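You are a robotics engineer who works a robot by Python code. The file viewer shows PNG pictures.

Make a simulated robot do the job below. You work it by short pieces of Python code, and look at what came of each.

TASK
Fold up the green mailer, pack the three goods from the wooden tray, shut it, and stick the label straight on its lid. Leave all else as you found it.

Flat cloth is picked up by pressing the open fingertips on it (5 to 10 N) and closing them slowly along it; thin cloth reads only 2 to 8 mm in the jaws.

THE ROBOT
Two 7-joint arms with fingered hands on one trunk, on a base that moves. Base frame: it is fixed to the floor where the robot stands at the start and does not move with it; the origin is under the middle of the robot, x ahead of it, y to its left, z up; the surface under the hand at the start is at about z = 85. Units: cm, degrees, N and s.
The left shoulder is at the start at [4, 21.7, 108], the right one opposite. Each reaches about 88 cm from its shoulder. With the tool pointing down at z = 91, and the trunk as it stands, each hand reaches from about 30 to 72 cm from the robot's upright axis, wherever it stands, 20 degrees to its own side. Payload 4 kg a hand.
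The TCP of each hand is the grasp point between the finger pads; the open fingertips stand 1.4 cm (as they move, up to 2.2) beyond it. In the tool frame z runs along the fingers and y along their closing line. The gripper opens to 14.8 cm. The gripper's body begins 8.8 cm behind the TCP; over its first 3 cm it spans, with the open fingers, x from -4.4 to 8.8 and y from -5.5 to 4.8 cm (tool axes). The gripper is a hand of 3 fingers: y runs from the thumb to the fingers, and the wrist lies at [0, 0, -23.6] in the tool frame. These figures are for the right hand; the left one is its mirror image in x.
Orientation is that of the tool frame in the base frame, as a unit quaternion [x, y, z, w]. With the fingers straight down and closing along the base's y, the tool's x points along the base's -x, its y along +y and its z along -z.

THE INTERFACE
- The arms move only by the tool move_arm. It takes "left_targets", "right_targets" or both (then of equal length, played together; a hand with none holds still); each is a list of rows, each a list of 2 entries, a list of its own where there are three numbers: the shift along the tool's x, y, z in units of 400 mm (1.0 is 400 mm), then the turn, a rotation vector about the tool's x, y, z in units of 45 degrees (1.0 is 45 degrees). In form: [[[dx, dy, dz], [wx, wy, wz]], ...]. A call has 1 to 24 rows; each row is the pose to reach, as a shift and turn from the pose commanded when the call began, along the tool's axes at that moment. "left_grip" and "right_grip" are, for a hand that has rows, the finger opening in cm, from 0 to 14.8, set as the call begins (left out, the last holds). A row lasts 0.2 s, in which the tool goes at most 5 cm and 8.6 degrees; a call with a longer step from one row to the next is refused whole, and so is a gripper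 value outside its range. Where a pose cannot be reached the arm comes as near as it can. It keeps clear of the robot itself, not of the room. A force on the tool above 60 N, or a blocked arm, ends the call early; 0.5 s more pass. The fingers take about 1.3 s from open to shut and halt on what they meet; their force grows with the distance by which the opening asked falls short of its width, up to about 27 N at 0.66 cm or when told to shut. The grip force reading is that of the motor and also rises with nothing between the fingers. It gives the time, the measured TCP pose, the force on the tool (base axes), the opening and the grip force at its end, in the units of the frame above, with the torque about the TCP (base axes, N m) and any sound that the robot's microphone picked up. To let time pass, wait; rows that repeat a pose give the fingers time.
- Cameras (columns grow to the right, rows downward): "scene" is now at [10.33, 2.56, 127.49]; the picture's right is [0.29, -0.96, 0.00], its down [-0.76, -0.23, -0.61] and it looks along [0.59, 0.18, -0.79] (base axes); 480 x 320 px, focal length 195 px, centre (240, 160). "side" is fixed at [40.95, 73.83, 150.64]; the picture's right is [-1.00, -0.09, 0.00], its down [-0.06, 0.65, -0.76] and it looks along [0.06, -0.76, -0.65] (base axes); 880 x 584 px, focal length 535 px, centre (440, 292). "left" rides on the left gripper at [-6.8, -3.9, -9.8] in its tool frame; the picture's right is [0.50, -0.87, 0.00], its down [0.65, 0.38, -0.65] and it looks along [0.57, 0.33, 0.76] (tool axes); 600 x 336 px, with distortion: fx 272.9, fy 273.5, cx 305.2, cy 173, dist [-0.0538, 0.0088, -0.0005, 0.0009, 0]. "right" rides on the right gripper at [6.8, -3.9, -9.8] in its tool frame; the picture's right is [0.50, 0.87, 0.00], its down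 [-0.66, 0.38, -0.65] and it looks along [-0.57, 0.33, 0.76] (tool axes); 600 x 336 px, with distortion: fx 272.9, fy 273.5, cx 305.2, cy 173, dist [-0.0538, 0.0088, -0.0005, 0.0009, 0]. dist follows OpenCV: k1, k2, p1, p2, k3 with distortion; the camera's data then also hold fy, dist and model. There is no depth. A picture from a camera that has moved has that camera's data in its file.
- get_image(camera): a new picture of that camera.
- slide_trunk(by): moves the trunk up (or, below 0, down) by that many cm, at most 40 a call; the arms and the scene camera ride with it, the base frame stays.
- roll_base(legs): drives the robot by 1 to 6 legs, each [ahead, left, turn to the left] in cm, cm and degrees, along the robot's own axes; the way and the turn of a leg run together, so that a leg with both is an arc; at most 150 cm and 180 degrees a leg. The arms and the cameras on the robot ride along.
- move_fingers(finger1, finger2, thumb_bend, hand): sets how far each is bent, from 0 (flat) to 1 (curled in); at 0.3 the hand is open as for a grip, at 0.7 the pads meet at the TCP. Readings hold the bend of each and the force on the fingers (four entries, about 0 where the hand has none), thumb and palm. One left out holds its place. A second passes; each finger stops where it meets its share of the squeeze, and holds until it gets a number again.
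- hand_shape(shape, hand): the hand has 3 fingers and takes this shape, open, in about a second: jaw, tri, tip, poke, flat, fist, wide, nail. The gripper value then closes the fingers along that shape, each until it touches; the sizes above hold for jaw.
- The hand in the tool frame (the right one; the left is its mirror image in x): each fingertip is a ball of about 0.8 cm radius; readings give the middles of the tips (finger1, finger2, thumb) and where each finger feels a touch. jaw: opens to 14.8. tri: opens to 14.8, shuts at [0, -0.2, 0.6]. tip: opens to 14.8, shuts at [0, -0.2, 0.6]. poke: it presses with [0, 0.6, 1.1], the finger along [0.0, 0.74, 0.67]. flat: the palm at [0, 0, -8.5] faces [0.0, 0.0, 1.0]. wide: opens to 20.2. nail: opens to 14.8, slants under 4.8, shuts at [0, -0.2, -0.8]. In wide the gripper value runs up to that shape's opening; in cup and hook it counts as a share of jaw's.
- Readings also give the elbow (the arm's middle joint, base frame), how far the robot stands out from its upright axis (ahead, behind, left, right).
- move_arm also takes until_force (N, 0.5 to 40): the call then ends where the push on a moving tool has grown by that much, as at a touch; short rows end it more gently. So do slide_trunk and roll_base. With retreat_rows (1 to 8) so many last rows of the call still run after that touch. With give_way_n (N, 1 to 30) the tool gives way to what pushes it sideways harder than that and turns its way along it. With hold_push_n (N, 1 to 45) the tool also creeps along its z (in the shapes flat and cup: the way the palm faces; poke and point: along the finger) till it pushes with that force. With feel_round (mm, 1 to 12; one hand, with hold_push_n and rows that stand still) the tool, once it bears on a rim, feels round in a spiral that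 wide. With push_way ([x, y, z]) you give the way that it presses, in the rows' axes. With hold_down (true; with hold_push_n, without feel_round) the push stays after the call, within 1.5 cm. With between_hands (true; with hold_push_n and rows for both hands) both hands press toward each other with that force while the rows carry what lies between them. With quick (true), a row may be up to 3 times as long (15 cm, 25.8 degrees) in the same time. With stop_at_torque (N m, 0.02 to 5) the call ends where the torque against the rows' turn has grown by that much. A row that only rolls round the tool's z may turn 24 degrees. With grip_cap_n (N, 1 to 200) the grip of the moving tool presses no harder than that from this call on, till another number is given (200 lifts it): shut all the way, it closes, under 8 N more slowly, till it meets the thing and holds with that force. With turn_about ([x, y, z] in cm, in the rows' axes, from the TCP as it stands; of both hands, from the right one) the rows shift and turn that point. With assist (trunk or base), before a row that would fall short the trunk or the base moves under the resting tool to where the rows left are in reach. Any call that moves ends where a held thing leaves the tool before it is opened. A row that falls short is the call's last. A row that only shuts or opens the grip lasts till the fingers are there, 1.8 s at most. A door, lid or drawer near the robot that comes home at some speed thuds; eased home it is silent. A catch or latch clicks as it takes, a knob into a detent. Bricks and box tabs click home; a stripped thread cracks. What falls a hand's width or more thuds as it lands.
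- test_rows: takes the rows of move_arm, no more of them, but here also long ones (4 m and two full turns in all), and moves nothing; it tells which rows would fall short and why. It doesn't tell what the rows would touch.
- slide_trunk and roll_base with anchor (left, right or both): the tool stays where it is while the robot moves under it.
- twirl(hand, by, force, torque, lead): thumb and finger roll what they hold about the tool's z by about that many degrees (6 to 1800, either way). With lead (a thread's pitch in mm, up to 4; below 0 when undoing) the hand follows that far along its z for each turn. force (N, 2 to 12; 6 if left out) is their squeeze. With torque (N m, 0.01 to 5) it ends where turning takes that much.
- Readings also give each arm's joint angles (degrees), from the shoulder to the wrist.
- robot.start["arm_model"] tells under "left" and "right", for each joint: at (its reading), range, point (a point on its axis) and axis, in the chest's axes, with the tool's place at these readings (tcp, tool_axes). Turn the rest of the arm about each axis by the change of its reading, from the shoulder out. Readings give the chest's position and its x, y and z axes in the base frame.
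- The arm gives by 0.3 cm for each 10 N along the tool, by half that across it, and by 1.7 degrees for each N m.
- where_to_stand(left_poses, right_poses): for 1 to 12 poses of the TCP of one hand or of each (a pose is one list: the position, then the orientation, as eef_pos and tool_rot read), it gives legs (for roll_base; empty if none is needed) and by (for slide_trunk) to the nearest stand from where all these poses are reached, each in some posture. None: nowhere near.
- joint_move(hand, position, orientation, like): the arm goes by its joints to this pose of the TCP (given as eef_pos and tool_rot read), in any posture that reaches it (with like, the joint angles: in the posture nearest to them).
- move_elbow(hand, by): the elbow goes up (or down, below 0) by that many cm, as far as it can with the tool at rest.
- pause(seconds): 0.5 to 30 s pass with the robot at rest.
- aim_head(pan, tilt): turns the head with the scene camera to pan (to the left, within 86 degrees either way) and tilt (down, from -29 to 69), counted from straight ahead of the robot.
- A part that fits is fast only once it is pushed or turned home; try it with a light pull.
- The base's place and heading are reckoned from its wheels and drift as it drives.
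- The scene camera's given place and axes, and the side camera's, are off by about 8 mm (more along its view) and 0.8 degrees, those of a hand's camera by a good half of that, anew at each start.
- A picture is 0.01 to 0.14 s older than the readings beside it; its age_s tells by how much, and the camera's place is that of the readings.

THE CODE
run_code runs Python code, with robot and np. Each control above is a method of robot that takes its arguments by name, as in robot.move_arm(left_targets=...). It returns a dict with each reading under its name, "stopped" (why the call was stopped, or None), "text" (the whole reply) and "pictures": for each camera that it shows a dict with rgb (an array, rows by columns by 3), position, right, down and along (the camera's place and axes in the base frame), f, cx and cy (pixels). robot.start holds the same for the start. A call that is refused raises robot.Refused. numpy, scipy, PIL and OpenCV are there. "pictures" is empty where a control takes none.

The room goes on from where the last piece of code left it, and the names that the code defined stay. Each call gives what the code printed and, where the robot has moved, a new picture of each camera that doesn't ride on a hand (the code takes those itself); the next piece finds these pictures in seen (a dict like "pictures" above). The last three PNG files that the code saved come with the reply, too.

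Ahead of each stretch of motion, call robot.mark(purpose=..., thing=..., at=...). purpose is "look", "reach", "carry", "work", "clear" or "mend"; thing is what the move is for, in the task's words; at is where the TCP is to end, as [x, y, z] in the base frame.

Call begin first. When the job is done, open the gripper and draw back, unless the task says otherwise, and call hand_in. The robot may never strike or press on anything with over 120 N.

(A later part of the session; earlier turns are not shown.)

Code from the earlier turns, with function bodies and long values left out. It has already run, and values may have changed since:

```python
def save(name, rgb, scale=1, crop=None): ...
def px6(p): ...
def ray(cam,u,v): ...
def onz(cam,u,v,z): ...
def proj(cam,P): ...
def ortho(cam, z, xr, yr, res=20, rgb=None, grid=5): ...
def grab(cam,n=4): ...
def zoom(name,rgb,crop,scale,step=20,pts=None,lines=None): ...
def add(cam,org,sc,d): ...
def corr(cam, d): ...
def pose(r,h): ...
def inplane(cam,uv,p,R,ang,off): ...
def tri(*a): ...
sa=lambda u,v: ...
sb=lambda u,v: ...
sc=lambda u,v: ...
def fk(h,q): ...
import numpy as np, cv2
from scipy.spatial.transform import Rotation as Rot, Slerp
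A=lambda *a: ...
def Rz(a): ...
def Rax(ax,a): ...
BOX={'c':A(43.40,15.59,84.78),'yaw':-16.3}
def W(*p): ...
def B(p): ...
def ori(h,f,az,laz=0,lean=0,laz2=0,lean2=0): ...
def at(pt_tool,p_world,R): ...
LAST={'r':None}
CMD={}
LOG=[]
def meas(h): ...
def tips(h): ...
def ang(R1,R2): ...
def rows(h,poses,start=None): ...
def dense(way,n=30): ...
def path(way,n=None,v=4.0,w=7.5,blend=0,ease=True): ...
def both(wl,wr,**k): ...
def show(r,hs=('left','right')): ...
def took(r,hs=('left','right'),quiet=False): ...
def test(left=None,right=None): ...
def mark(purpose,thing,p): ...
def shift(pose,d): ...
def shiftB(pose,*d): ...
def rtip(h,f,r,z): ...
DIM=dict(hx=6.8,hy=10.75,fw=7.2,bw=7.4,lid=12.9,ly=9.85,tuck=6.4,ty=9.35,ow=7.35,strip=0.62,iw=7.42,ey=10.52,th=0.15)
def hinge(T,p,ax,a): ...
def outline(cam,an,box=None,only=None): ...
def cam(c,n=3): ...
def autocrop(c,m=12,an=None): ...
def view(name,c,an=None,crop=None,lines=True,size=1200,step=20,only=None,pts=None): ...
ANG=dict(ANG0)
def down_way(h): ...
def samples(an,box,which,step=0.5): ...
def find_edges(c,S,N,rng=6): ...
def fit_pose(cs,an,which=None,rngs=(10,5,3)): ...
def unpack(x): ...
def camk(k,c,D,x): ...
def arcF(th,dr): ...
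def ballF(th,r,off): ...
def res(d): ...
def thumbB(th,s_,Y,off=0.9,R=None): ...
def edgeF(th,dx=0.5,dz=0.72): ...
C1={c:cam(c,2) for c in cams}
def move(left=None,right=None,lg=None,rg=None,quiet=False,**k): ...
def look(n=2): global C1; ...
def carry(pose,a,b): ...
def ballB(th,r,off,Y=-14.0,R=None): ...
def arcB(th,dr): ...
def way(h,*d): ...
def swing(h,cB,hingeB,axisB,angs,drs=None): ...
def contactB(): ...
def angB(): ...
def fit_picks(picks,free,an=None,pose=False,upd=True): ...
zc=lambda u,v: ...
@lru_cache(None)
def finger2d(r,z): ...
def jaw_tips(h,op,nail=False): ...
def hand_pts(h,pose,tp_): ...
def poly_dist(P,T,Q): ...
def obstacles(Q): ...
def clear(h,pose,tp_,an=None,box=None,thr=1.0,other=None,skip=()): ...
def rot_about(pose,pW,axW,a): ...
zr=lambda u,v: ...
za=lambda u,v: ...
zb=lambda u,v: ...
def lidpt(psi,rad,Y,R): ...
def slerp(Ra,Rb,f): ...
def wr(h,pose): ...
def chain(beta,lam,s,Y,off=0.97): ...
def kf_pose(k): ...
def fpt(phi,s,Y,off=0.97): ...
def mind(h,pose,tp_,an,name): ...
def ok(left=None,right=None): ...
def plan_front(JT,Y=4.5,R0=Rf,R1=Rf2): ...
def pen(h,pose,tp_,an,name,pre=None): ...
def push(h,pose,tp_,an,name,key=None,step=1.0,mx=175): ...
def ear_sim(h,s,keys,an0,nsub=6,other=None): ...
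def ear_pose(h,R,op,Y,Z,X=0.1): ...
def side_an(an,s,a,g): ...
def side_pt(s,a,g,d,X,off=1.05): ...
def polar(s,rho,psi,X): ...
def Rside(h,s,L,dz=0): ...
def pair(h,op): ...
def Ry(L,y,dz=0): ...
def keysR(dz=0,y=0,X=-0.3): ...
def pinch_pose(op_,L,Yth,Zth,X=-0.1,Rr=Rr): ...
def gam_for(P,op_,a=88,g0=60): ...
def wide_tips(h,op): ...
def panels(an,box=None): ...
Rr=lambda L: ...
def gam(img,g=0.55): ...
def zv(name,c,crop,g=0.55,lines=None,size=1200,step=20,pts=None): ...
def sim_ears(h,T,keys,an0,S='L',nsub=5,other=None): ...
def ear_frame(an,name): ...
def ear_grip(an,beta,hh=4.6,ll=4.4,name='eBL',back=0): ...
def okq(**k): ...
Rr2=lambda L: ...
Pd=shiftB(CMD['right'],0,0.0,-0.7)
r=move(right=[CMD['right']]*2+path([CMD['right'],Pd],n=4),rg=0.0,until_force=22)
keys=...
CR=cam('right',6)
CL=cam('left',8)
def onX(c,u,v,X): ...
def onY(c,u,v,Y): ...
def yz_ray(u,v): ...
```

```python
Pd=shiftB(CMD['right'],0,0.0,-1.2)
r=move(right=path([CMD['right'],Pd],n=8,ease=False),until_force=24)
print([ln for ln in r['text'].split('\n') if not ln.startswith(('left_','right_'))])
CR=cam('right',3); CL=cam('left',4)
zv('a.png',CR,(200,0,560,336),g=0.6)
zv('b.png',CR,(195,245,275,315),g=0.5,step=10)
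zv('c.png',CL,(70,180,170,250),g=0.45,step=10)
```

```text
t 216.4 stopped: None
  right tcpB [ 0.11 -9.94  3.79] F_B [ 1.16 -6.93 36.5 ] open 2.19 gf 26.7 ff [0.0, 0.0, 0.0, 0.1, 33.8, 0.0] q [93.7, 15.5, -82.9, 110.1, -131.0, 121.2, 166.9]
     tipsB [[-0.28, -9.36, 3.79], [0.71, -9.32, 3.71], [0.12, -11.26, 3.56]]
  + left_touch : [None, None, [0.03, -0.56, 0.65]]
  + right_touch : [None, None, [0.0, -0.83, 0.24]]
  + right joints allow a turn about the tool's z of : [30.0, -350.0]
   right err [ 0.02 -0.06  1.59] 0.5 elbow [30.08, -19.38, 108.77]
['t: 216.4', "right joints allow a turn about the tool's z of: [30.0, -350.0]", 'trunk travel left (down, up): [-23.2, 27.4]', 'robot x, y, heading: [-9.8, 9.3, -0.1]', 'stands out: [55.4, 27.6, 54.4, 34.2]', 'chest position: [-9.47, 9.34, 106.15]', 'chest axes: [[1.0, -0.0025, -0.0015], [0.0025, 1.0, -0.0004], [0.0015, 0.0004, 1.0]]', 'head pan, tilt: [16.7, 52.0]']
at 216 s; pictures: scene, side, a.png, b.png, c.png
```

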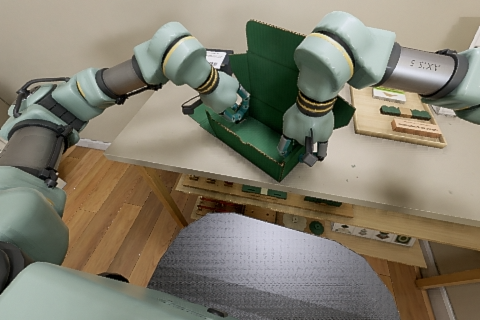

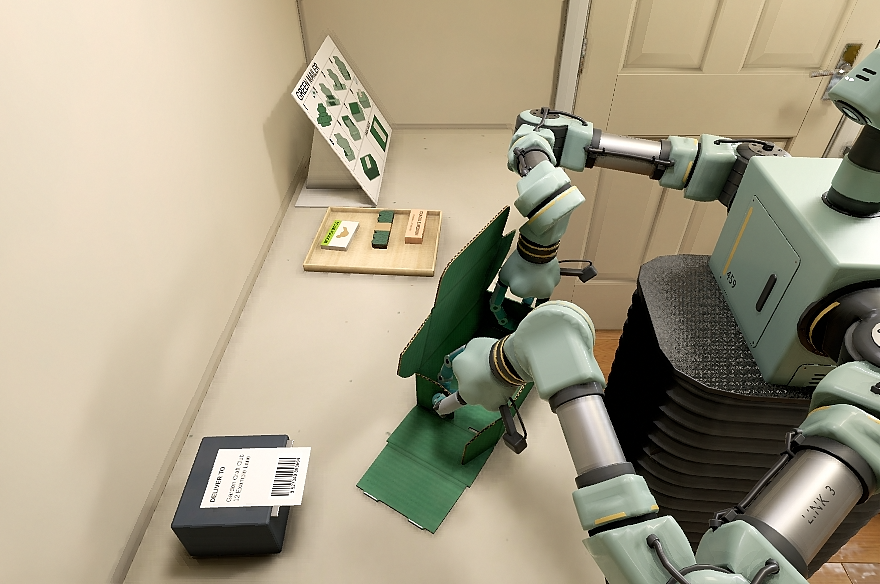

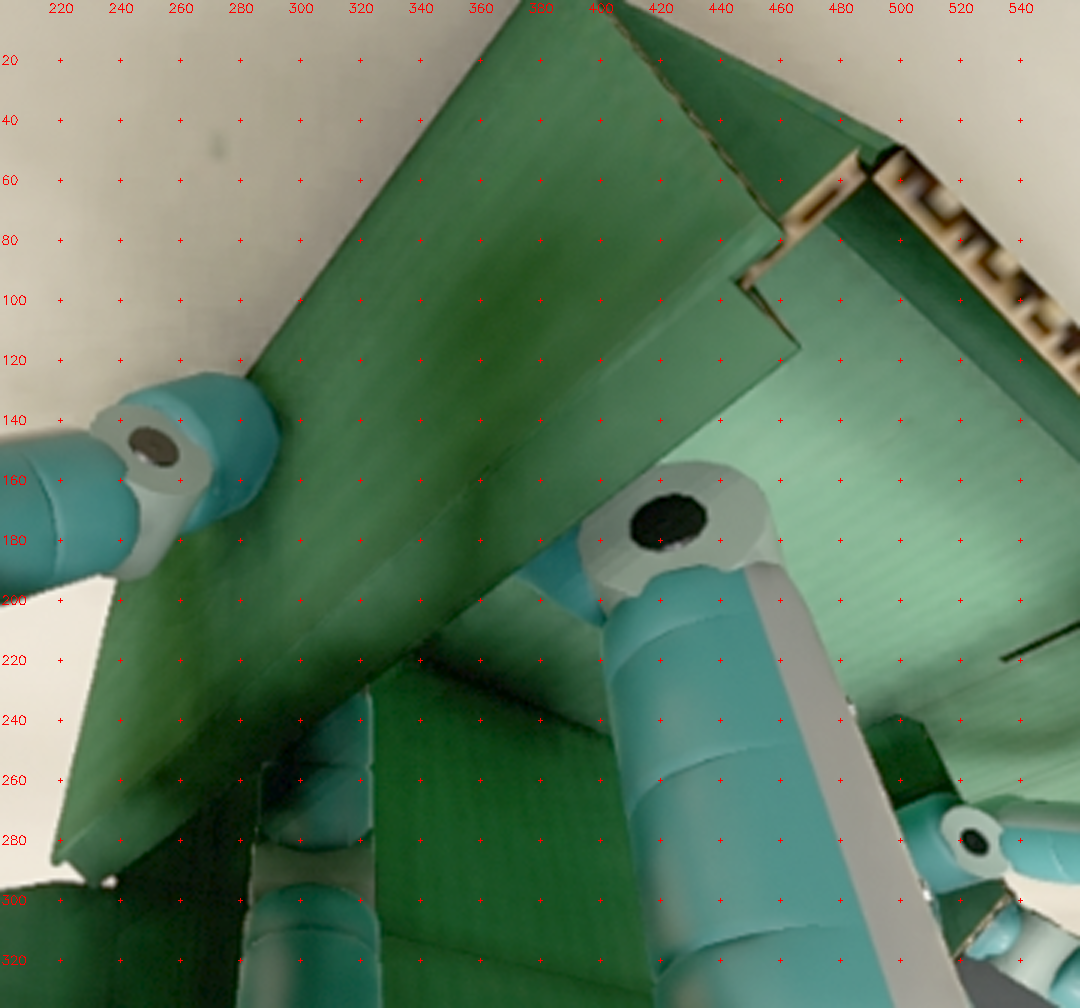

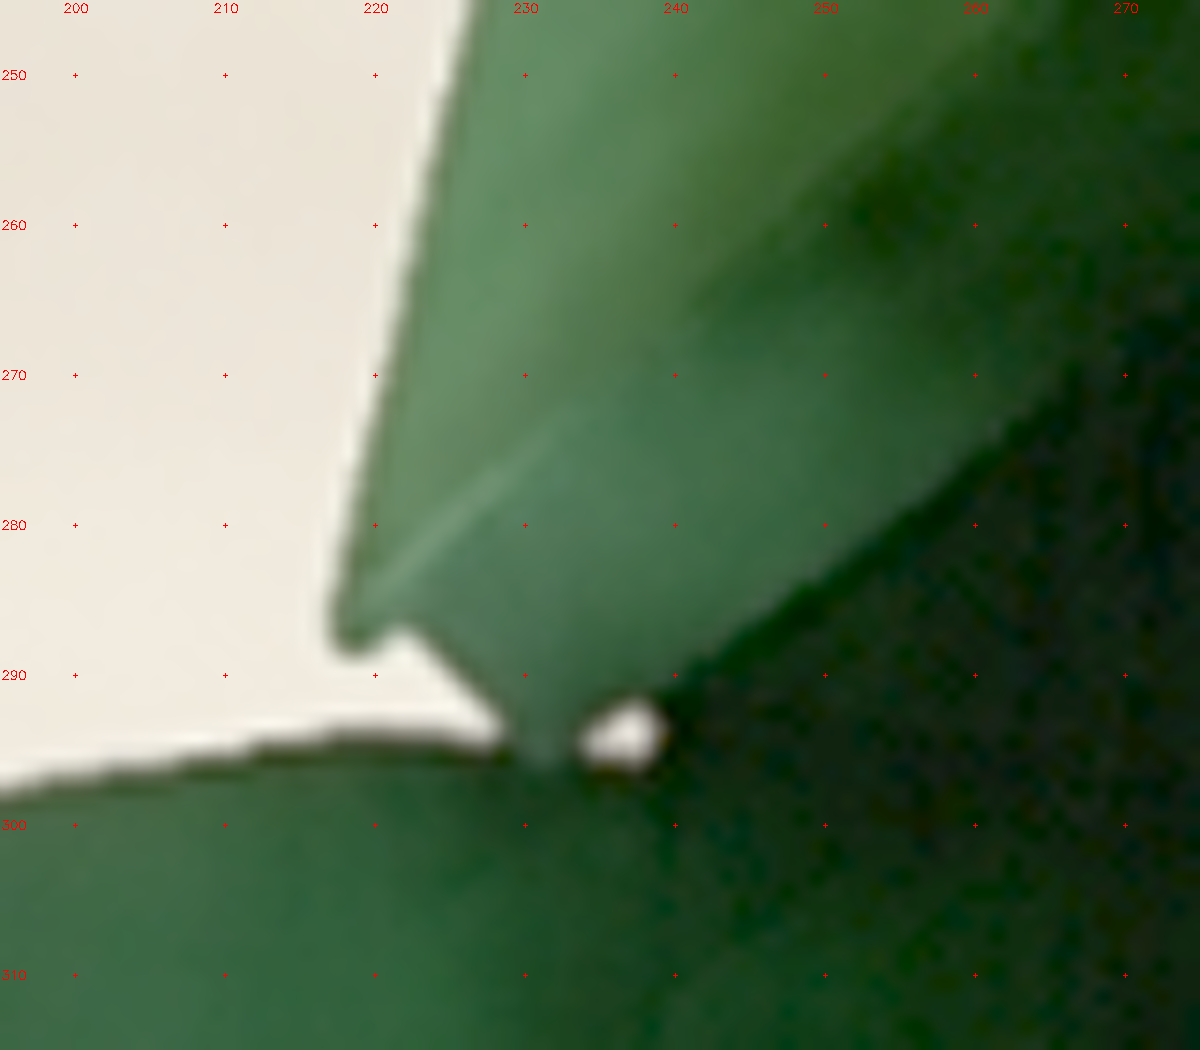

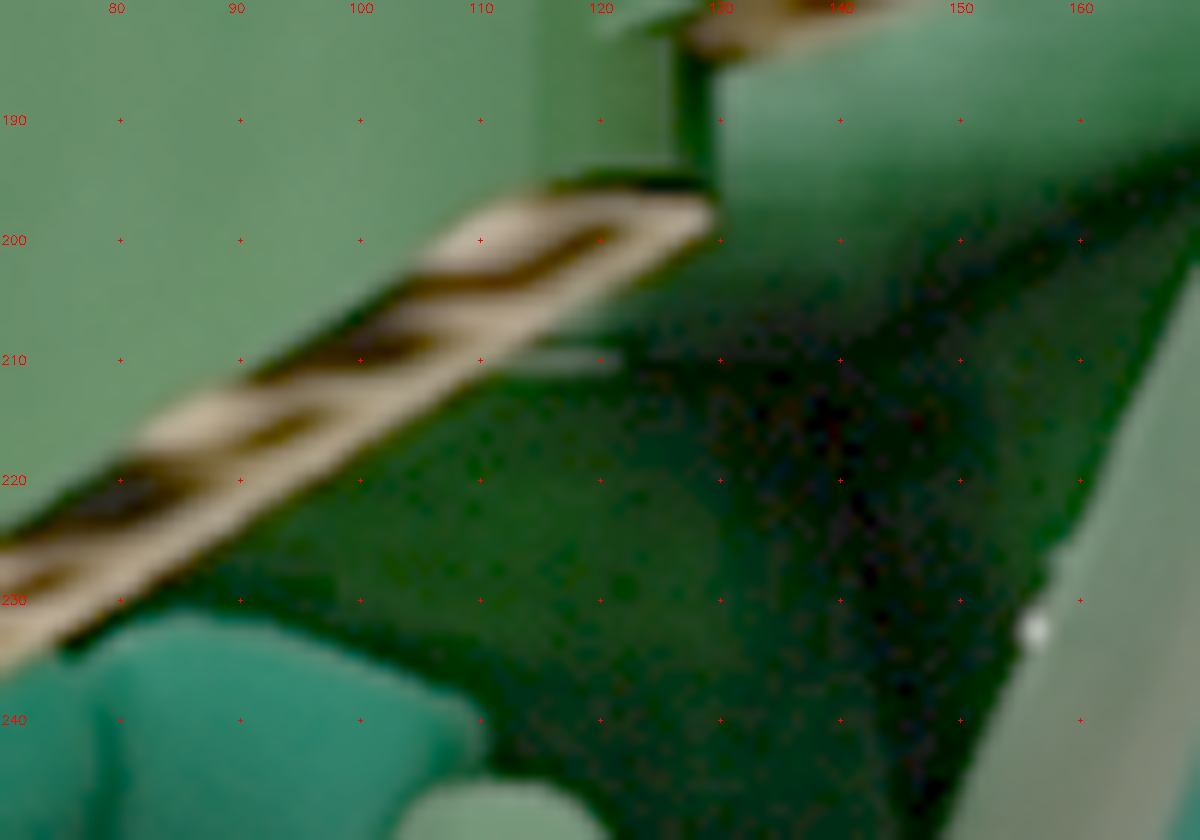

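```python
CMD['right']=Pd
ANG.update(oR=90,sR=60,iR=122,F=83.5)
b=fit_pose([cam('side',2),cam('scene',2)],ANG,which={'oL':[1,3],'iL':[1,2,3]}); print(b)
BOX.update(b)
def minclear(h,pose,tp_,an,other,skipf=None,skip=()):
    N,Q,Rr_=hand_pts(h,pose,tp_)
    D={n:poly_dist(P,T,Q)-DIM['th']/2 for n,(P,T) in panels(an).items() if n not in skip}
    D.update(obstacles(Q))
    if other is not None: D['hand']=(np.linalg.norm(Q[:,None]-other[1][None],axis=2)-other[2][None]).min(1)
    best=(99,)
    for n,d in D.items():
        d=d-Rr_
        if skipf and n!='hand': d=np.where([x.startswith(skipf) for x in N],99,d)
        i=int(d.argmin())
        if d[i]<best[0]: best=(round(float(d[i]),2),N[i],n)
    return best
oth=hand_pts('right',shiftB(meas('right'),0,0,0.2),LAST['r']['right_fingertips'])
an2=dict(ANG,eBL=46,Bk=87)
res=[]
import itertools,time
t0=time.time()
for f,op,faz,laz,L in itertools.product((1,2,0),(8,12),(-90,-65,-40,-15),(90,120,150),(10,22,35)):
    R=ori('left',f,faz,laz,L); T=wide_tips('left',op); P=at(T[f],W(-5.3,-10.25,8.8),R)
    w_=wr('left',P)
    if w_<30: continue
    c=minclear('left',P,T,an2,oth,skipf=('f%d_tip'%f,'f%d_dist'%f))
    res.append((c,f,op,faz,laz,L,round(w_,1),round(ang(R,CMD['left'][1]))))
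res.sort(key=lambda x:-x[0][0])
for x in res[:25]: print(x)
print(time.time()-t0)
```

```text
fit [ 37.66  17.01 -27.32] n [56, 24] rms 0.75
{'c': array([37.66, 17.01, 85.  ]), 'yaw': np.float64(-27.32351069599167)}
((0.49, 'f1_tip', 'hand'), 1, 12, -90, 150, 22, np.float64(34.3), 58)
((0.49, 'f1_tip', 'hand'), 1, 12, -90, 150, 35, np.float64(30.7), 55)
((0.49, 'f2_tip', 'hand'), 2, 12, -90, 150, 35, np.float64(30.7), 172)
((0.49, 'f0_tip', 'hand'), 0, 12, -90, 150, 22, np.float64(34.3), 68)
((0.49, 'f0_tip', 'hand'), 0, 12, -90, 150, 35, np.float64(30.7), 69)
((0.48, 'f1_mid', 'hand'), 1, 8, -90, 120, 35, np.float64(36.2), 57)
((0.48, 'f1_dist', 'hand'), 1, 12, -90, 120, 35, np.float64(36.9), 57)
((0.48, 'f2_mid', 'hand'), 2, 8, -90, 120, 35, np.float64(36.2), 168)
((0.48, 'f2_dist', 'hand'), 2, 12, -90, 120, 35, np.float64(36.9), 168)
((0.48, 'f0_mid', 'hand'), 0, 8, -90, 120, 35, np.float64(36.2), 78)
((0.48, 'f0_dist', 'hand'), 0, 12, -90, 120, 35, np.float64(36.9), 78)
((0.46, 'f1_mid', 'hand'), 1, 8, -90, 150, 22, np.float64(33.9), 58)
((0.46, 'f0_mid', 'hand'), 0, 8, -90, 150, 22, np.float64(33.9), 68)
((0.45, 'f1_mid', 'hand'), 1, 12, -65, 150, 22, np.float64(31.4), 35)
((0.45, 'f2_mid', 'hand'), 2, 12, -65, 150, 22, np.float64(31.4), 150)
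((0.45, 'f0_mid', 'hand'), 0, 12, -65, 150, 22, np.float64(31.4), 93)
((0.34, 'f1_dist', 'hand'), 1, 12, -65, 120, 35, np.float64(34.0), 40)
((0.34, 'f2_dist', 'hand'), 2, 12, -65, 120, 35, np.float64(34.0), 144)
((0.34, 'f0_dist', 'hand'), 0, 12, -65, 120, 35, np.float64(34.0), 101)
((0.27, 'f1_mid', 'hand'), 1, 12, -90, 120, 22, np.float64(38.1), 59)
((0.27, 'f2_mid', 'hand'), 2, 12, -90, 120, 22, np.float64(38.1), 172)
((0.27, 'f0_mid', 'hand'), 0, 12, -90, 120, 22, np.float64(38.1), 74)
((0.19, 'f1_mid', 'hand'), 1, 12, -65, 120, 22, np.float64(35.2), 40)
((0.19, 'f2_mid', 'hand'), 2, 12, -65, 120, 22, np.float64(35.2), 148)
((0.19, 'f0_mid', 'hand'), 0, 12, -65, 120, 22, np.float64(35.2), 97)
2.3612143993377686
at 216 s; pictures: none, as the robot has not moved
```

```python
N_,Q_,R_=oth
print([(n,B(q).round(1).tolist()) for n,q in zip(N_,Q_) if n.startswith('f0')])
res=[]
for op,faz,laz,L in itertools.product((7,9,12),(-90,-75,-60,-45),(130,150,170),(20,28,36)):
    R=ori('left',1,faz,laz,L); T=wide_tips('left',op); P=at(T[1],W(-5.7,-10.3,8.8),R)
    w_=wr('left',P)
    if w_<29.5: continue
    c=minclear('left',P,T,an2,oth,skipf=('f1_tip','f1_dist'))
    res.append((c,op,faz,laz,L,round(w_,1),round(ang(R,CMD['left'][1]))))
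res.sort(key=lambda x:-x[0][0])
for x in res[:12]:
    c,op,faz,laz,L=x[:5]; R=ori('left',1,faz,laz,L); T=wide_tips('left',op); P=at(T[1],W(-5.7,-10.3,8.8),R)
    J=finger2d(round(op/2+0.8,2),0.6); e=rtip('left',1,1,0); d=R@(e*(J[3][0]-J[2][0])+A(0,0,J[3][1]-J[2][1])); d/=np.linalg.norm(d)
    print(x,ok(left=[P]),'dist dir',(d@Rz(BOX['yaw'])).round(2),'cam',B(P[0]+R@A(-6.8,-3.9,-9.8)).round(1),clear('left',P,T,an2,thr=1.6,other=oth,skip=('sR','iR','oR')))
```

```text
[('f0_prox', [-3.6, -8.8, 13.0]), ('f0_prox', [-3.7, -8.7, 11.6]), ('f0_prox', [-3.8, -8.5, 10.2]), ('f0_prox', [-4.0, -8.3, 8.8]), ('f0_mid', [-4.1, -8.2, 7.5]), ('f0_mid', [-3.6, -8.4, 6.8]), ('f0_mid', [-3.0, -8.6, 6.1]), ('f0_mid', [-2.5, -8.8, 5.5]), ('f0_dist', [-2.0, -9.0, 4.8]), ('f0_dist', [-1.6, -9.2, 4.6]), ('f0_dist', [-1.1, -9.4, 4.4]), ('f0_dist', [-0.7, -9.6, 4.2]), ('f0_tip', [-0.2, -9.8, 4.0])]
((0.78, 'f1_tip', 'hand'), 9, -90, 130, 36, np.float64(33.6), 56) OK dist dir [ 0.38  0.03 -0.93] cam [-8.4  6.  11.3] f1_tip/eFR 0.6 f1_tip/hand 0.8 f1_dist/hand 1.0 f0_tip/F 1.1 f1_dist/eFR 1.1 f1_mid/hand 1.2 f0_dist/F 1.4 f1_tip/F 1.5
((0.78, 'f1_tip', 'hand'), 9, -90, 150, 28, np.float64(31.8), 56) OK dist dir [ 0.38  0.26 -0.89] cam [-9.3  4.9 14.9] f1_tip/eFR 0.6 f1_tip/hand 0.8 f1_dist/hand 1.0 f1_dist/eFR 1.1 f1_mid/hand 1.1 f0_tip/F 1.2 f1_tip/F 1.5 f0_dist/F 1.5
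((0.78, 'f1_tip', 'hand'), 9, -90, 150, 36, np.float64(29.6), 55) OK dist dir [ 0.49  0.2  -0.85] cam [-9.9  5.3 13.3] f1_tip/eFR 0.6 f1_tip/hand 0.8 f0_tip/F 0.8 f1_dist/hand 1.1 f1_dist/eFR 1.1 f0_dist/F 1.2 f1_mid/hand 1.5 f1_tip/F 1.5
((0.78, 'f1_tip', 'hand'), 9, -90, 170, 20, np.float64(33.0), 59) OK dist dir [ 0.3   0.43 -0.85] cam [-9.1  3.4 17.8] f1_tip/eFR 0.6 f1_tip/hand 0.8 f1_mid/hand 0.9 f1_dist/eFR 1.1 f1_dist/hand 1.1 f0_tip/F 1.5 f1_tip/F 1.5 palm/hand 1.6
((0.78, 'f1_tip', 'hand'), 9, -90, 170, 28, np.float64(29.8), 57) OK dist dir [ 0.41  0.41 -0.81] cam [-10.3   3.6  16.9] f1_tip/eFR 0.6 f1_tip/hand 0.8 f1_mid/hand 1.0 f1_dist/eFR 1.0 f1_dist/hand 1.1 f0_tip/F 1.2 f1_tip/F 1.5 f0_dist/F 1.6
((0.78, 'f1_tip', 'hand'), 9, -75, 130, 36, np.float64(32.3), 44) OK dist dir [ 0.26  0.01 -0.97] cam [-11.6   5.3  10.2] f1_tip/eFR 0.6 f1_tip/hand 0.8 f1_dist/hand 0.9 f1_mid/hand 0.9 f1_dist/eFR 1.1 f1_tip/F 1.5
((0.78, 'f1_tip', 'hand'), 9, -75, 150, 28, np.float64(30.4), 42) OK dist dir [ 0.27  0.24 -0.93] cam [-12.4   4.3  13.6] f1_tip/eFR 0.6 f1_tip/hand 0.8 f1_mid/hand 0.8 f1_dist/hand 1.0 f1_dist/eFR 1.1 f1_tip/F 1.5
((0.78, 'f1_tip', 'hand'), 12, -90, 130, 28, np.float64(35.3), 57) OK dist dir [ 0.31 -0.14 -0.94] cam [-8.   7.1 12.7] f1_tip/eFR 0.6 f1_tip/hand 0.8 f1_dist/hand 0.9 f1_mid/hand 1.1 f1_dist/eFR 1.1 f1_tip/F 1.5
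((0.78, 'f1_tip', 'hand'), 12, -90, 130, 36, np.float64(34.2), 56) OK dist dir [ 0.39 -0.24 -0.89] cam [-8.3  7.4 10.6] f1_tip/eFR 0.6 f1_tip/hand 0.8 f1_dist/hand 0.9 f1_dist/eFR 1.1 f0_tip/table 1.1 f1_mid/hand 1.3 f0_dist/table 1.5 f1_tip/F 1.5
((0.78, 'f1_mid', 'hand'), 12, -90, 150, 20, np.float64(34.5), 58) OK dist dir [ 0.29  0.05 -0.95] cam [-8.4  5.9 16.1] f1_tip/eFR 0.6 f1_mid/hand 0.8 f1_tip/hand 0.8 f1_dist/hand 0.9 f1_dist/eFR 1.1 f1_tip/F 1.5
((0.78, 'f1_tip', 'hand'), 12, -90, 150, 28, np.float64(32.2), 56) OK dist dir [ 0.41 -0.01 -0.91] cam [-9.2  6.4 14.5] f1_tip/eFR 0.6 f1_tip/hand 0.8 f1_dist/hand 1.0 f1_dist/eFR 1.1 f1_mid/hand 1.3 f1_tip/F 1.5
((0.78, 'f1_tip', 'hand'), 12, -90, 150, 36, np.float64(30.1), 55) OK dist dir [ 0.51 -0.07 -0.85] cam [-9.8  6.7 12.9] f1_tip/eFR 0.6 f1_tip/hand 0.8 f1_dist/hand 1.0 f1_dist/eFR 1.1 f1_tip/F 1.5
at 216 s; pictures: scene, side
```

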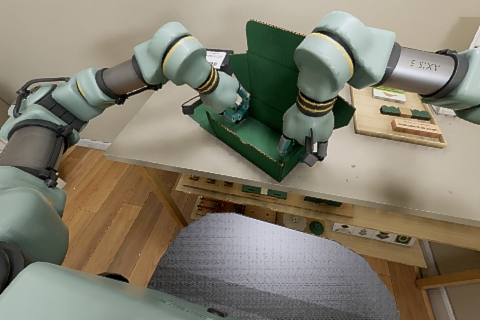

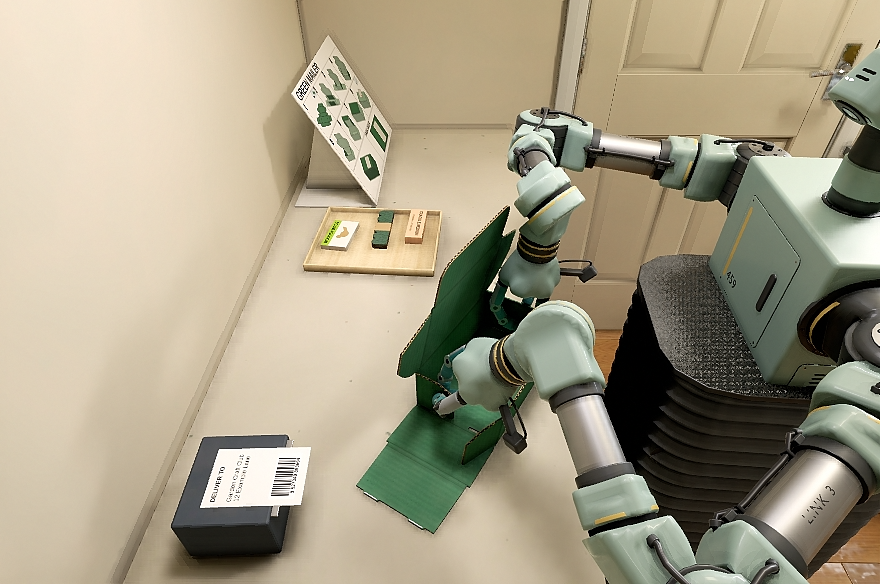

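```python
opL=11.0; RLp=ori('left',1,-90,145,22); TLp=wide_tips('left',opL)
Ppress=at(TLp[1],W(-5.6,-10.35,8.8),RLp)
L0=CMD['left']
La=(L0[0]-L0[1][:,2]*2.5+A(0,0,2.6),L0[1])
def slerp(Ra,Rb,t): return Slerp([0,1],Rot.from_matrix([Ra,Rb]))(t).as_matrix()
Lb=(W(-4.0,5.0,12.8),slerp(L0[1],RLp,0.55)); Lc=shiftB(Ppress,-1.6,2.6,4.2); Ld=shiftB(Ppress,-0.2,0.2,1.2)
print(B(La[0]),B(Ppress[0]))
for P in path([L0,La],n=3): print(B(P[0]).round(1),clear('left',P,wide_tips('left',4),dict(an2,eBL=70,Bk=88),thr=1.0,other=oth,skip=('eBL',)))
pp=path([La,Lb,Lc,Ld],v=3.0,w=7,blend=1.5)
for i,P in enumerate(pp): print(i,B(P[0]).round(1),round(wr('left',P),1),clear('left',P,wide_tips('left',min(opL,4+2.2*i)),an2,thr=1.3,other=oth))
print(ok(left=[La]+pp))
print(clear('left',Ppress,TLp,an2,thr=1.3,other=oth))
```

```text
[ 0.19 10.16  9.75] [-5.57 -4.07  8.  ]
[ 1.2 10.1  6.7] 
[ 0.7 10.1  8.2] 
[ 0.2 10.2  9.8] 
0 [-0.3  9.6 10.1] 36.7 
1 [-1.1  8.5 10.7] 36.5 
2 [-2.   7.5 11.3] 36.4 f0_dist/F 0.9 f0_tip/F 1.1
3 [-2.9  6.4 12. ] 36.4 f0_tip/F 0.4 f0_dist/F 0.8
4 [-3.7  5.3 12.6] 36.4 
5 [-4.5  3.9 12.7] 36.1 
6 [-5.3  2.3 12.5] 35.8 
7 [-6.1  0.7 12.4] 35.4 f1_tip/hand 1.2
8 [-6.9 -1.1 12.1] 35.1 f1_tip/hand 1.2 f1_dist/hand 1.3
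9 [-6.3 -3.  10.3] 34.7 f1_tip/hand 0.9 f1_dist/hand 0.9 f1_mid/hand 1.2
10 [-5.8 -3.9  9.2] 34.6 f1_mid/hand 0.5 f1_dist/hand 0.6 f1_tip/hand 0.7 f1_tip/iR 1.1 f1_tip/sR 1.1
OK
f1_tip/iR -0.0 f1_tip/sR -0.0 f1_tip/oR 0.3 f1_dist/iR 0.5 f1_dist/sR 0.5 f1_tip/eFR 0.6 f1_mid/hand 0.7 f1_tip/hand 0.8 f1_dist/oR 0.8 f1_dist/hand 0.9 f1_dist/eFR 1.1
at 216 s; pictures: scene, side
```

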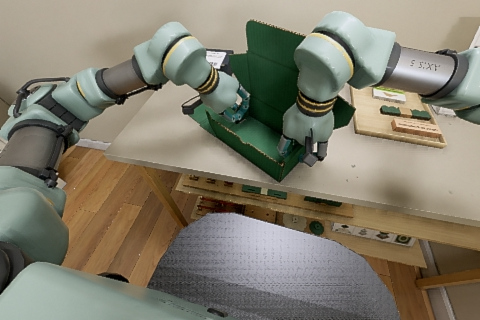

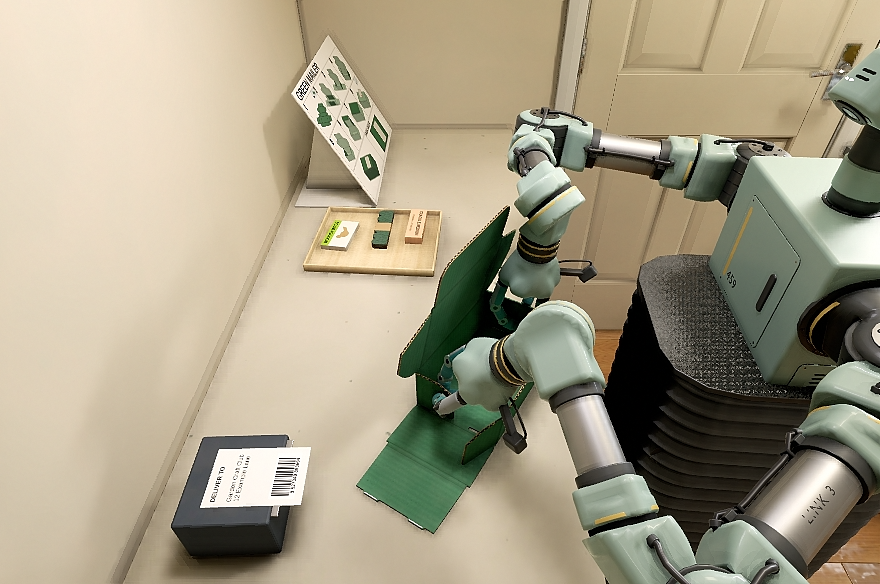

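```python
La=shift(La,(0,0,0.5)); Lb=shift(Lb,(0,0,1.3)); Lc=shiftB(Ppress,-1.9,2.6,4.4); Ld=shiftB(Ppress,-0.4,0.2,1.3)
mark('reach','green mailer: top of right inner wall',Ld[0])
PRup=shiftB(CMD['right'],0,-0.15,1.25)
r=move(left=[L0]+path([L0,La],n=3),right=path([CMD['right'],PRup],n=4),lg=4.0)
CMD['right']=PRup if not r['stopped'] else CMD['right']
if not r['stopped']:
    r=move(left=path([CMD['left'],Lb,Lc,Ld],v=3.0,w=7,blend=1.5),lg=opL); show(r,('right',))
look(3)
zv('a.png',C1['left'],(0,0,600,336),g=0.5,lines=outline(C1['left'],an2,only=['iR','sR','F','base','Bk']))
zv('b.png',C1['right'],(200,0,600,336),g=0.6)
zv('c.png',C1['left'],(180,110,460,300),g=0.45)
```

```text
t 217.8 stopped: None
  left tcpB [ 0.27  9.97 10.14] F_B [-0.19  0.8   0.5 ] open 4.01 gf 0.0 ff [0.0, 0.0, 0.1, 0.0, 0.1, 0.0] q [80.2, 48.9, -59.7, 123.9, -139.6, 102.6, 99.0]
     tipsB [[-1.36, 8.69, 8.17], [2.46, 8.49, 11.05], [0.84, 12.85, 9.64]]
  right tcpB [  0.24 -10.11   3.87] F_B [ 0.36 -0.04  9.9 ] open 2.06 gf 26.5 ff [0.0, 0.0, 0.0, 0.0, 25.2, 0.1] q [93.9, 15.7, -82.7, 110.4, -130.6, 121.4, 166.8]
     tipsB [[-0.26, -9.46, 3.79], [0.83, -9.48, 3.79], [0.31, -11.3, 3.66]]
  + right_touch : [None, None, [-0.03, -0.85, 0.21]]
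  + left joints allow a turn about the tool's z of : [310.0, -90.0]
  + right joints allow a turn about the tool's z of : [30.0, -350.0]
   left err [ 0.08 -0.19 -0.11] 0.4 elbow [20.38, 56.6, 103.32]
   right err [-0.05  0.09  0.42] 0.2 elbow [30.1, -19.75, 109.25]
t 221.1 stopped: None
  left tcpB [-6.09 -3.72  9.34] F_B [-1.16  0.07  0.2 ] open 10.97 gf 0.0 ff [0.0, 0.0, 0.0, 0.1, 0.0, 0.0] q [90.2, 37.1, -67.4, 129.0, -120.9, 107.3, 60.9]
     tipsB [[-10.9, -0.97, 6.52], [-6.03, -10.01, 10.13], [-0.57, -0.63, 9.75]]
  + right_touch : [None, None, [0.08, -0.81, 0.26]]
  + left joints allow a turn about the tool's z of : [120.0, -140.0]
   left err [-0.12  0.15  0.04] 0.2 elbow [25.0, 50.77, 107.56]
t 221.1 stopped: None
  right tcpB [  0.24 -10.13   3.87] F_B [ 0.58  0.41 10.2 ] open 2.07 gf 27.1 ff [0.1, 0.1, 0.1, 0.0, 24.9, 0.0] q [93.9, 15.7, -82.7, 110.4, -130.6, 121.4, 166.9]
     tipsB [[-0.26, -9.49, 3.79], [0.83, -9.5, 3.79], [0.31, -11.32, 3.65]]
  + right_touch : [None, None, [0.08, -0.81, 0.26]]
  + left joints allow a turn about the tool's z of : [120.0, -140.0]
at 221 s; pictures: scene, side, a.png, b.png, c.png
```

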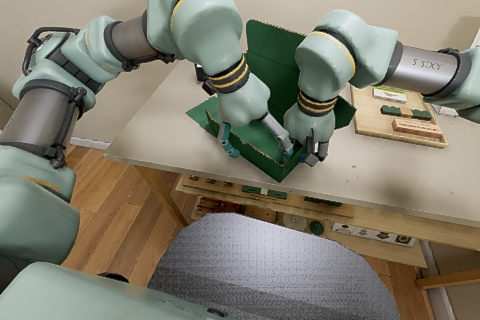

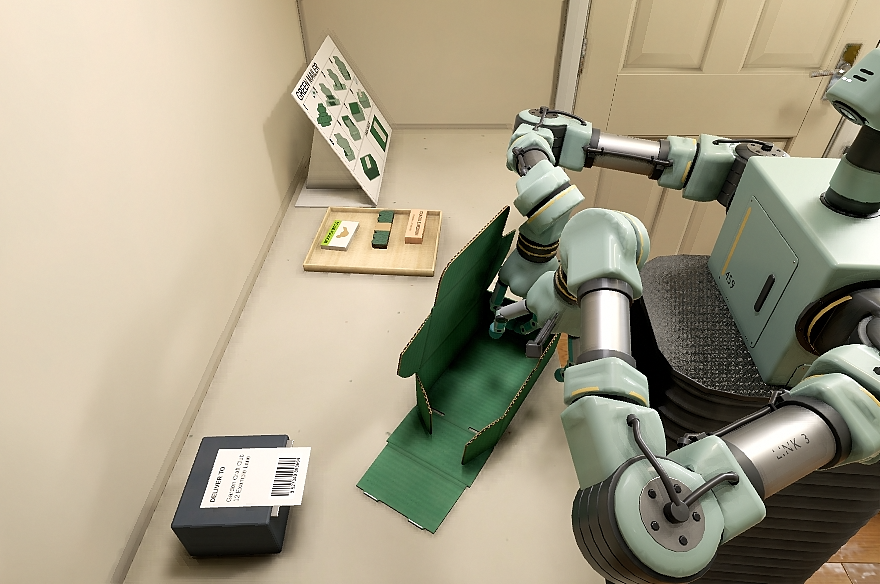

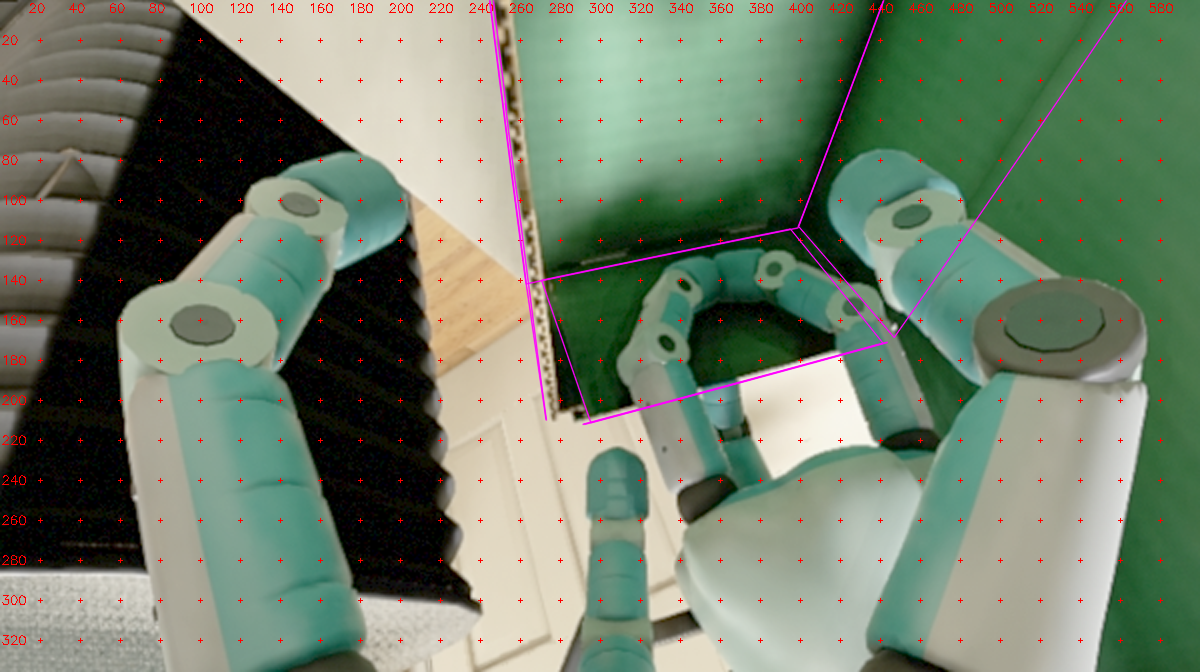

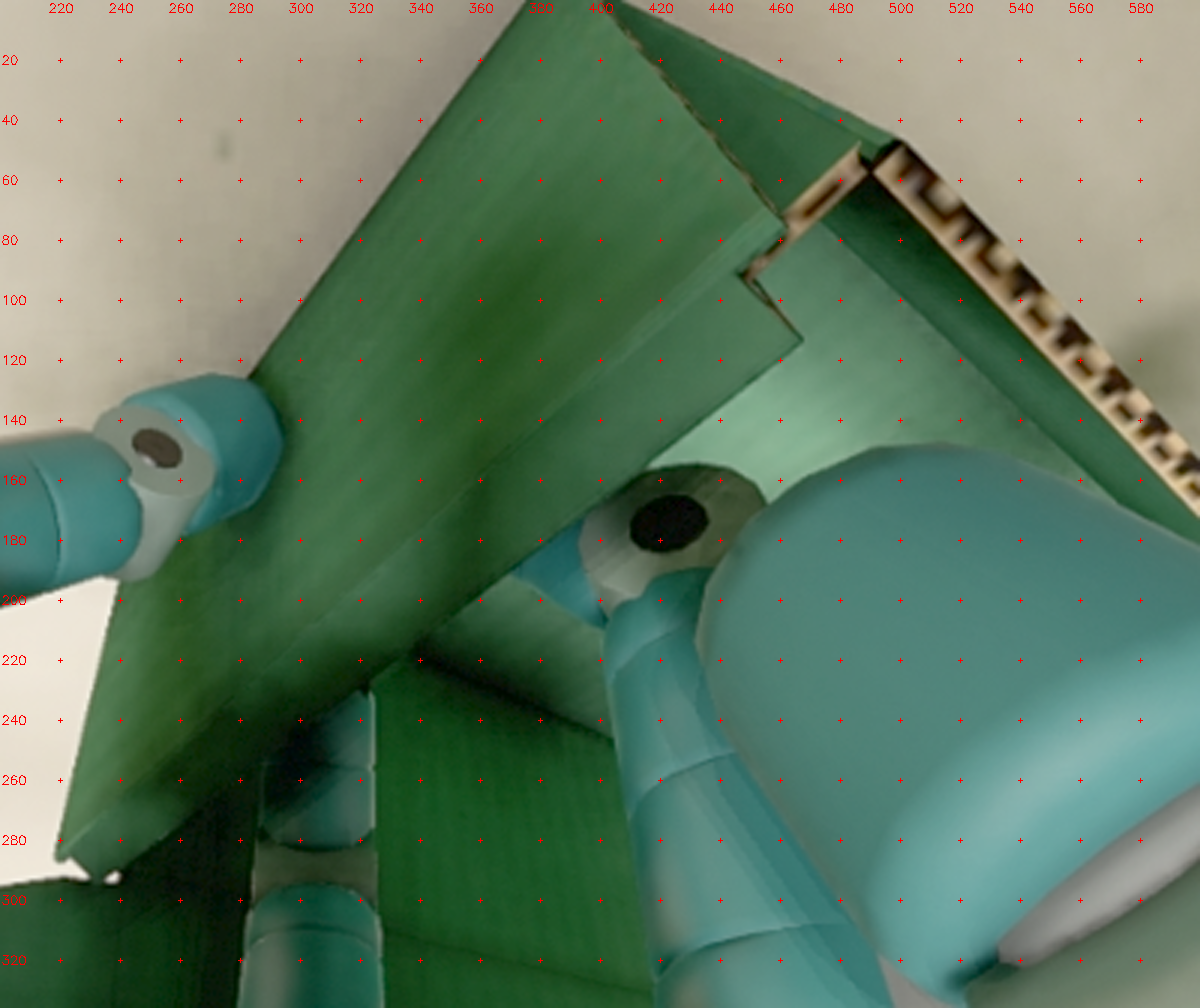

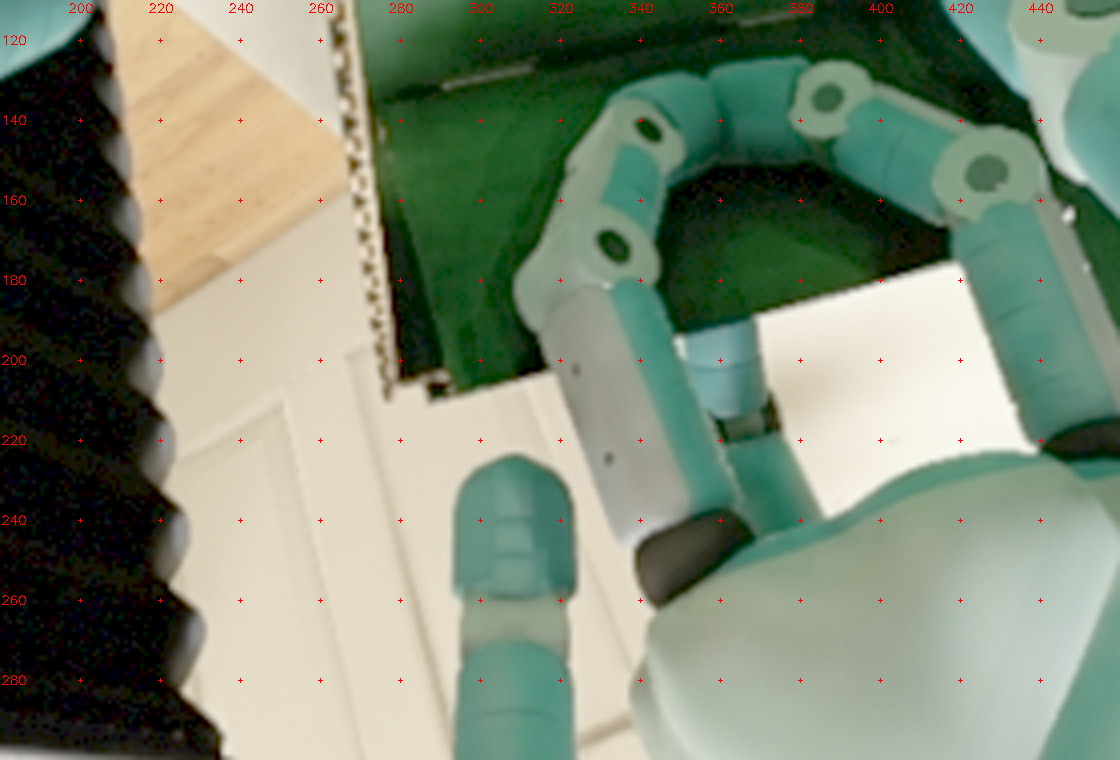

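```python
CL=cam('left',12)
def zs(name,c,crop,lo=None,hi=None,size=1200,step=10):
    im=c['rgb'].astype(float); sub=im[crop[1]:crop[3],crop[0]:crop[2]]
    lo=np.percentile(sub,1) if lo is None else lo; hi=np.percentile(sub,90) if hi is None else hi
    o=(255*np.clip((im-lo)/(hi-lo),0,1)**0.8).astype(np.uint8); sc=max(1,int(size/max(crop[2]-crop[0],crop[3]-crop[1]))); zoom(name,o,crop,sc,step)
zs('a.png',CL,(270,100,400,150),lo=0,hi=70)
zs('b.png',CL,(275,115,335,145),lo=0,hi=70,step=5)
print(B(CL['position']))
```

```text
[-8.79  6.59 16.9 ]
at 221 s; pictures: a.png, b.png
```

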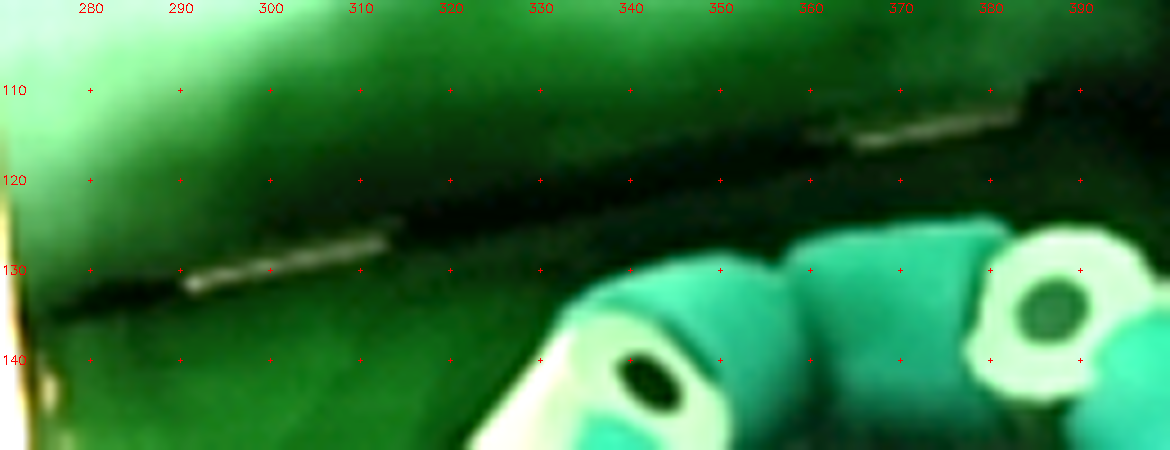

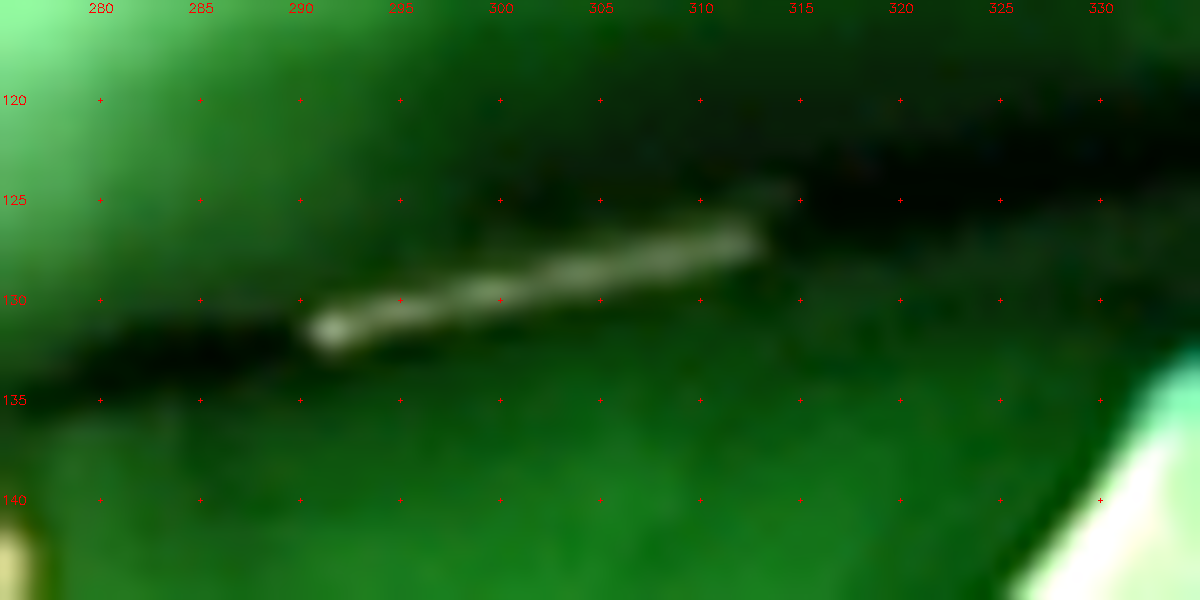

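```python
tipnow=B(tips('left')[1]); P0=CMD['left']
Pt=shiftB(P0,-5.55-tipnow[0],-10.17-tipnow[1],9.1-tipnow[2]); Pe=shiftB(Pt,0,0,-1.9)
PRup2=shiftB(CMD['right'],0,0,0.15)
Lrows=path([P0,Pt],n=2)+path([Pt,Pe],n=8,ease=False)
mark('work','green mailer: top of right inner wall',Pe[0])
r=move(left=Lrows,right=path([CMD['right'],PRup2],n=2)+[PRup2]*8,rg=0.0,grip_cap_n=14,until_force=26)
print([ln for ln in r['text'].split('\n') if not ln.startswith(('left_','right_'))])
CL=cam('left',8); CR=cam('right',2)
zs('a.png',CL,(270,100,400,160),lo=0,hi=70)
zv('b.png',CR,(200,0,600,336),g=0.6)
zv('c.png',CL,(180,110,460,300),g=0.45)
```

```text
t 223.8 stopped: None
  left tcpB [-5.37 -3.94  7.24] F_B [-1.51  2.71 15.3 ] open 11.12 gf 0.1 ff [0.0, 14.6, 0.0, 0.0, 0.1, 0.0] q [86.4, 37.7, -68.1, 129.0, -122.8, 104.2, 61.1]
     tipsB [[-10.15, -1.27, 4.3], [-5.32, -10.5, 8.49], [0.16, -0.85, 7.61]]
  right tcpB [  0.19 -10.32   3.94] F_B [-0.15 -2.55  9.6 ] open 2.03 gf 14.2 ff [0.0, 0.1, 0.1, 0.0, 14.1, 0.1] q [93.9, 15.8, -82.8, 110.2, -130.5, 121.4, 166.7]
     tipsB [[-0.36, -9.67, 3.82], [0.75, -9.67, 3.93], [0.21, -11.65, 3.64]]
  + left_touch : [None, [5.91, 3.56, 1.12], None]
  + right_touch : [None, None, [-0.04, -0.82, 0.19]]
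  + left joints allow a turn about the tool's z of : [130.0, -140.0]
  + right joints allow a turn about the tool's z of : [30.0, -350.0]
   left err [0.12 0.09 0.87] 1.7 elbow [24.77, 50.98, 105.24]
   right err [-0.09 -0.12  0.34] 0.2 elbow [30.12, -19.67, 109.0]
['t: 223.8', "left joints allow a turn about the tool's z of: [130.0, -140.0]", "right joints allow a turn about the tool's z of: [30.0, -350.0]", 'trunk travel left (down, up): [-23.2, 27.4]', 'robot x, y, heading: [-9.8, 9.3, -0.1]', 'stands out: [48.1, 27.6, 49.2, 34.3]', 'chest position: [-9.48, 9.35, 106.14]', 'chest axes: [[1.0, -0.0023, -0.0025], [0.0023, 1.0, -0.0008], [0.0025, 0.0008, 1.0]]', 'head pan, tilt: [16.7, 52.0]']
at 224 s; pictures: scene, side, a.png, b.png, c.png
```

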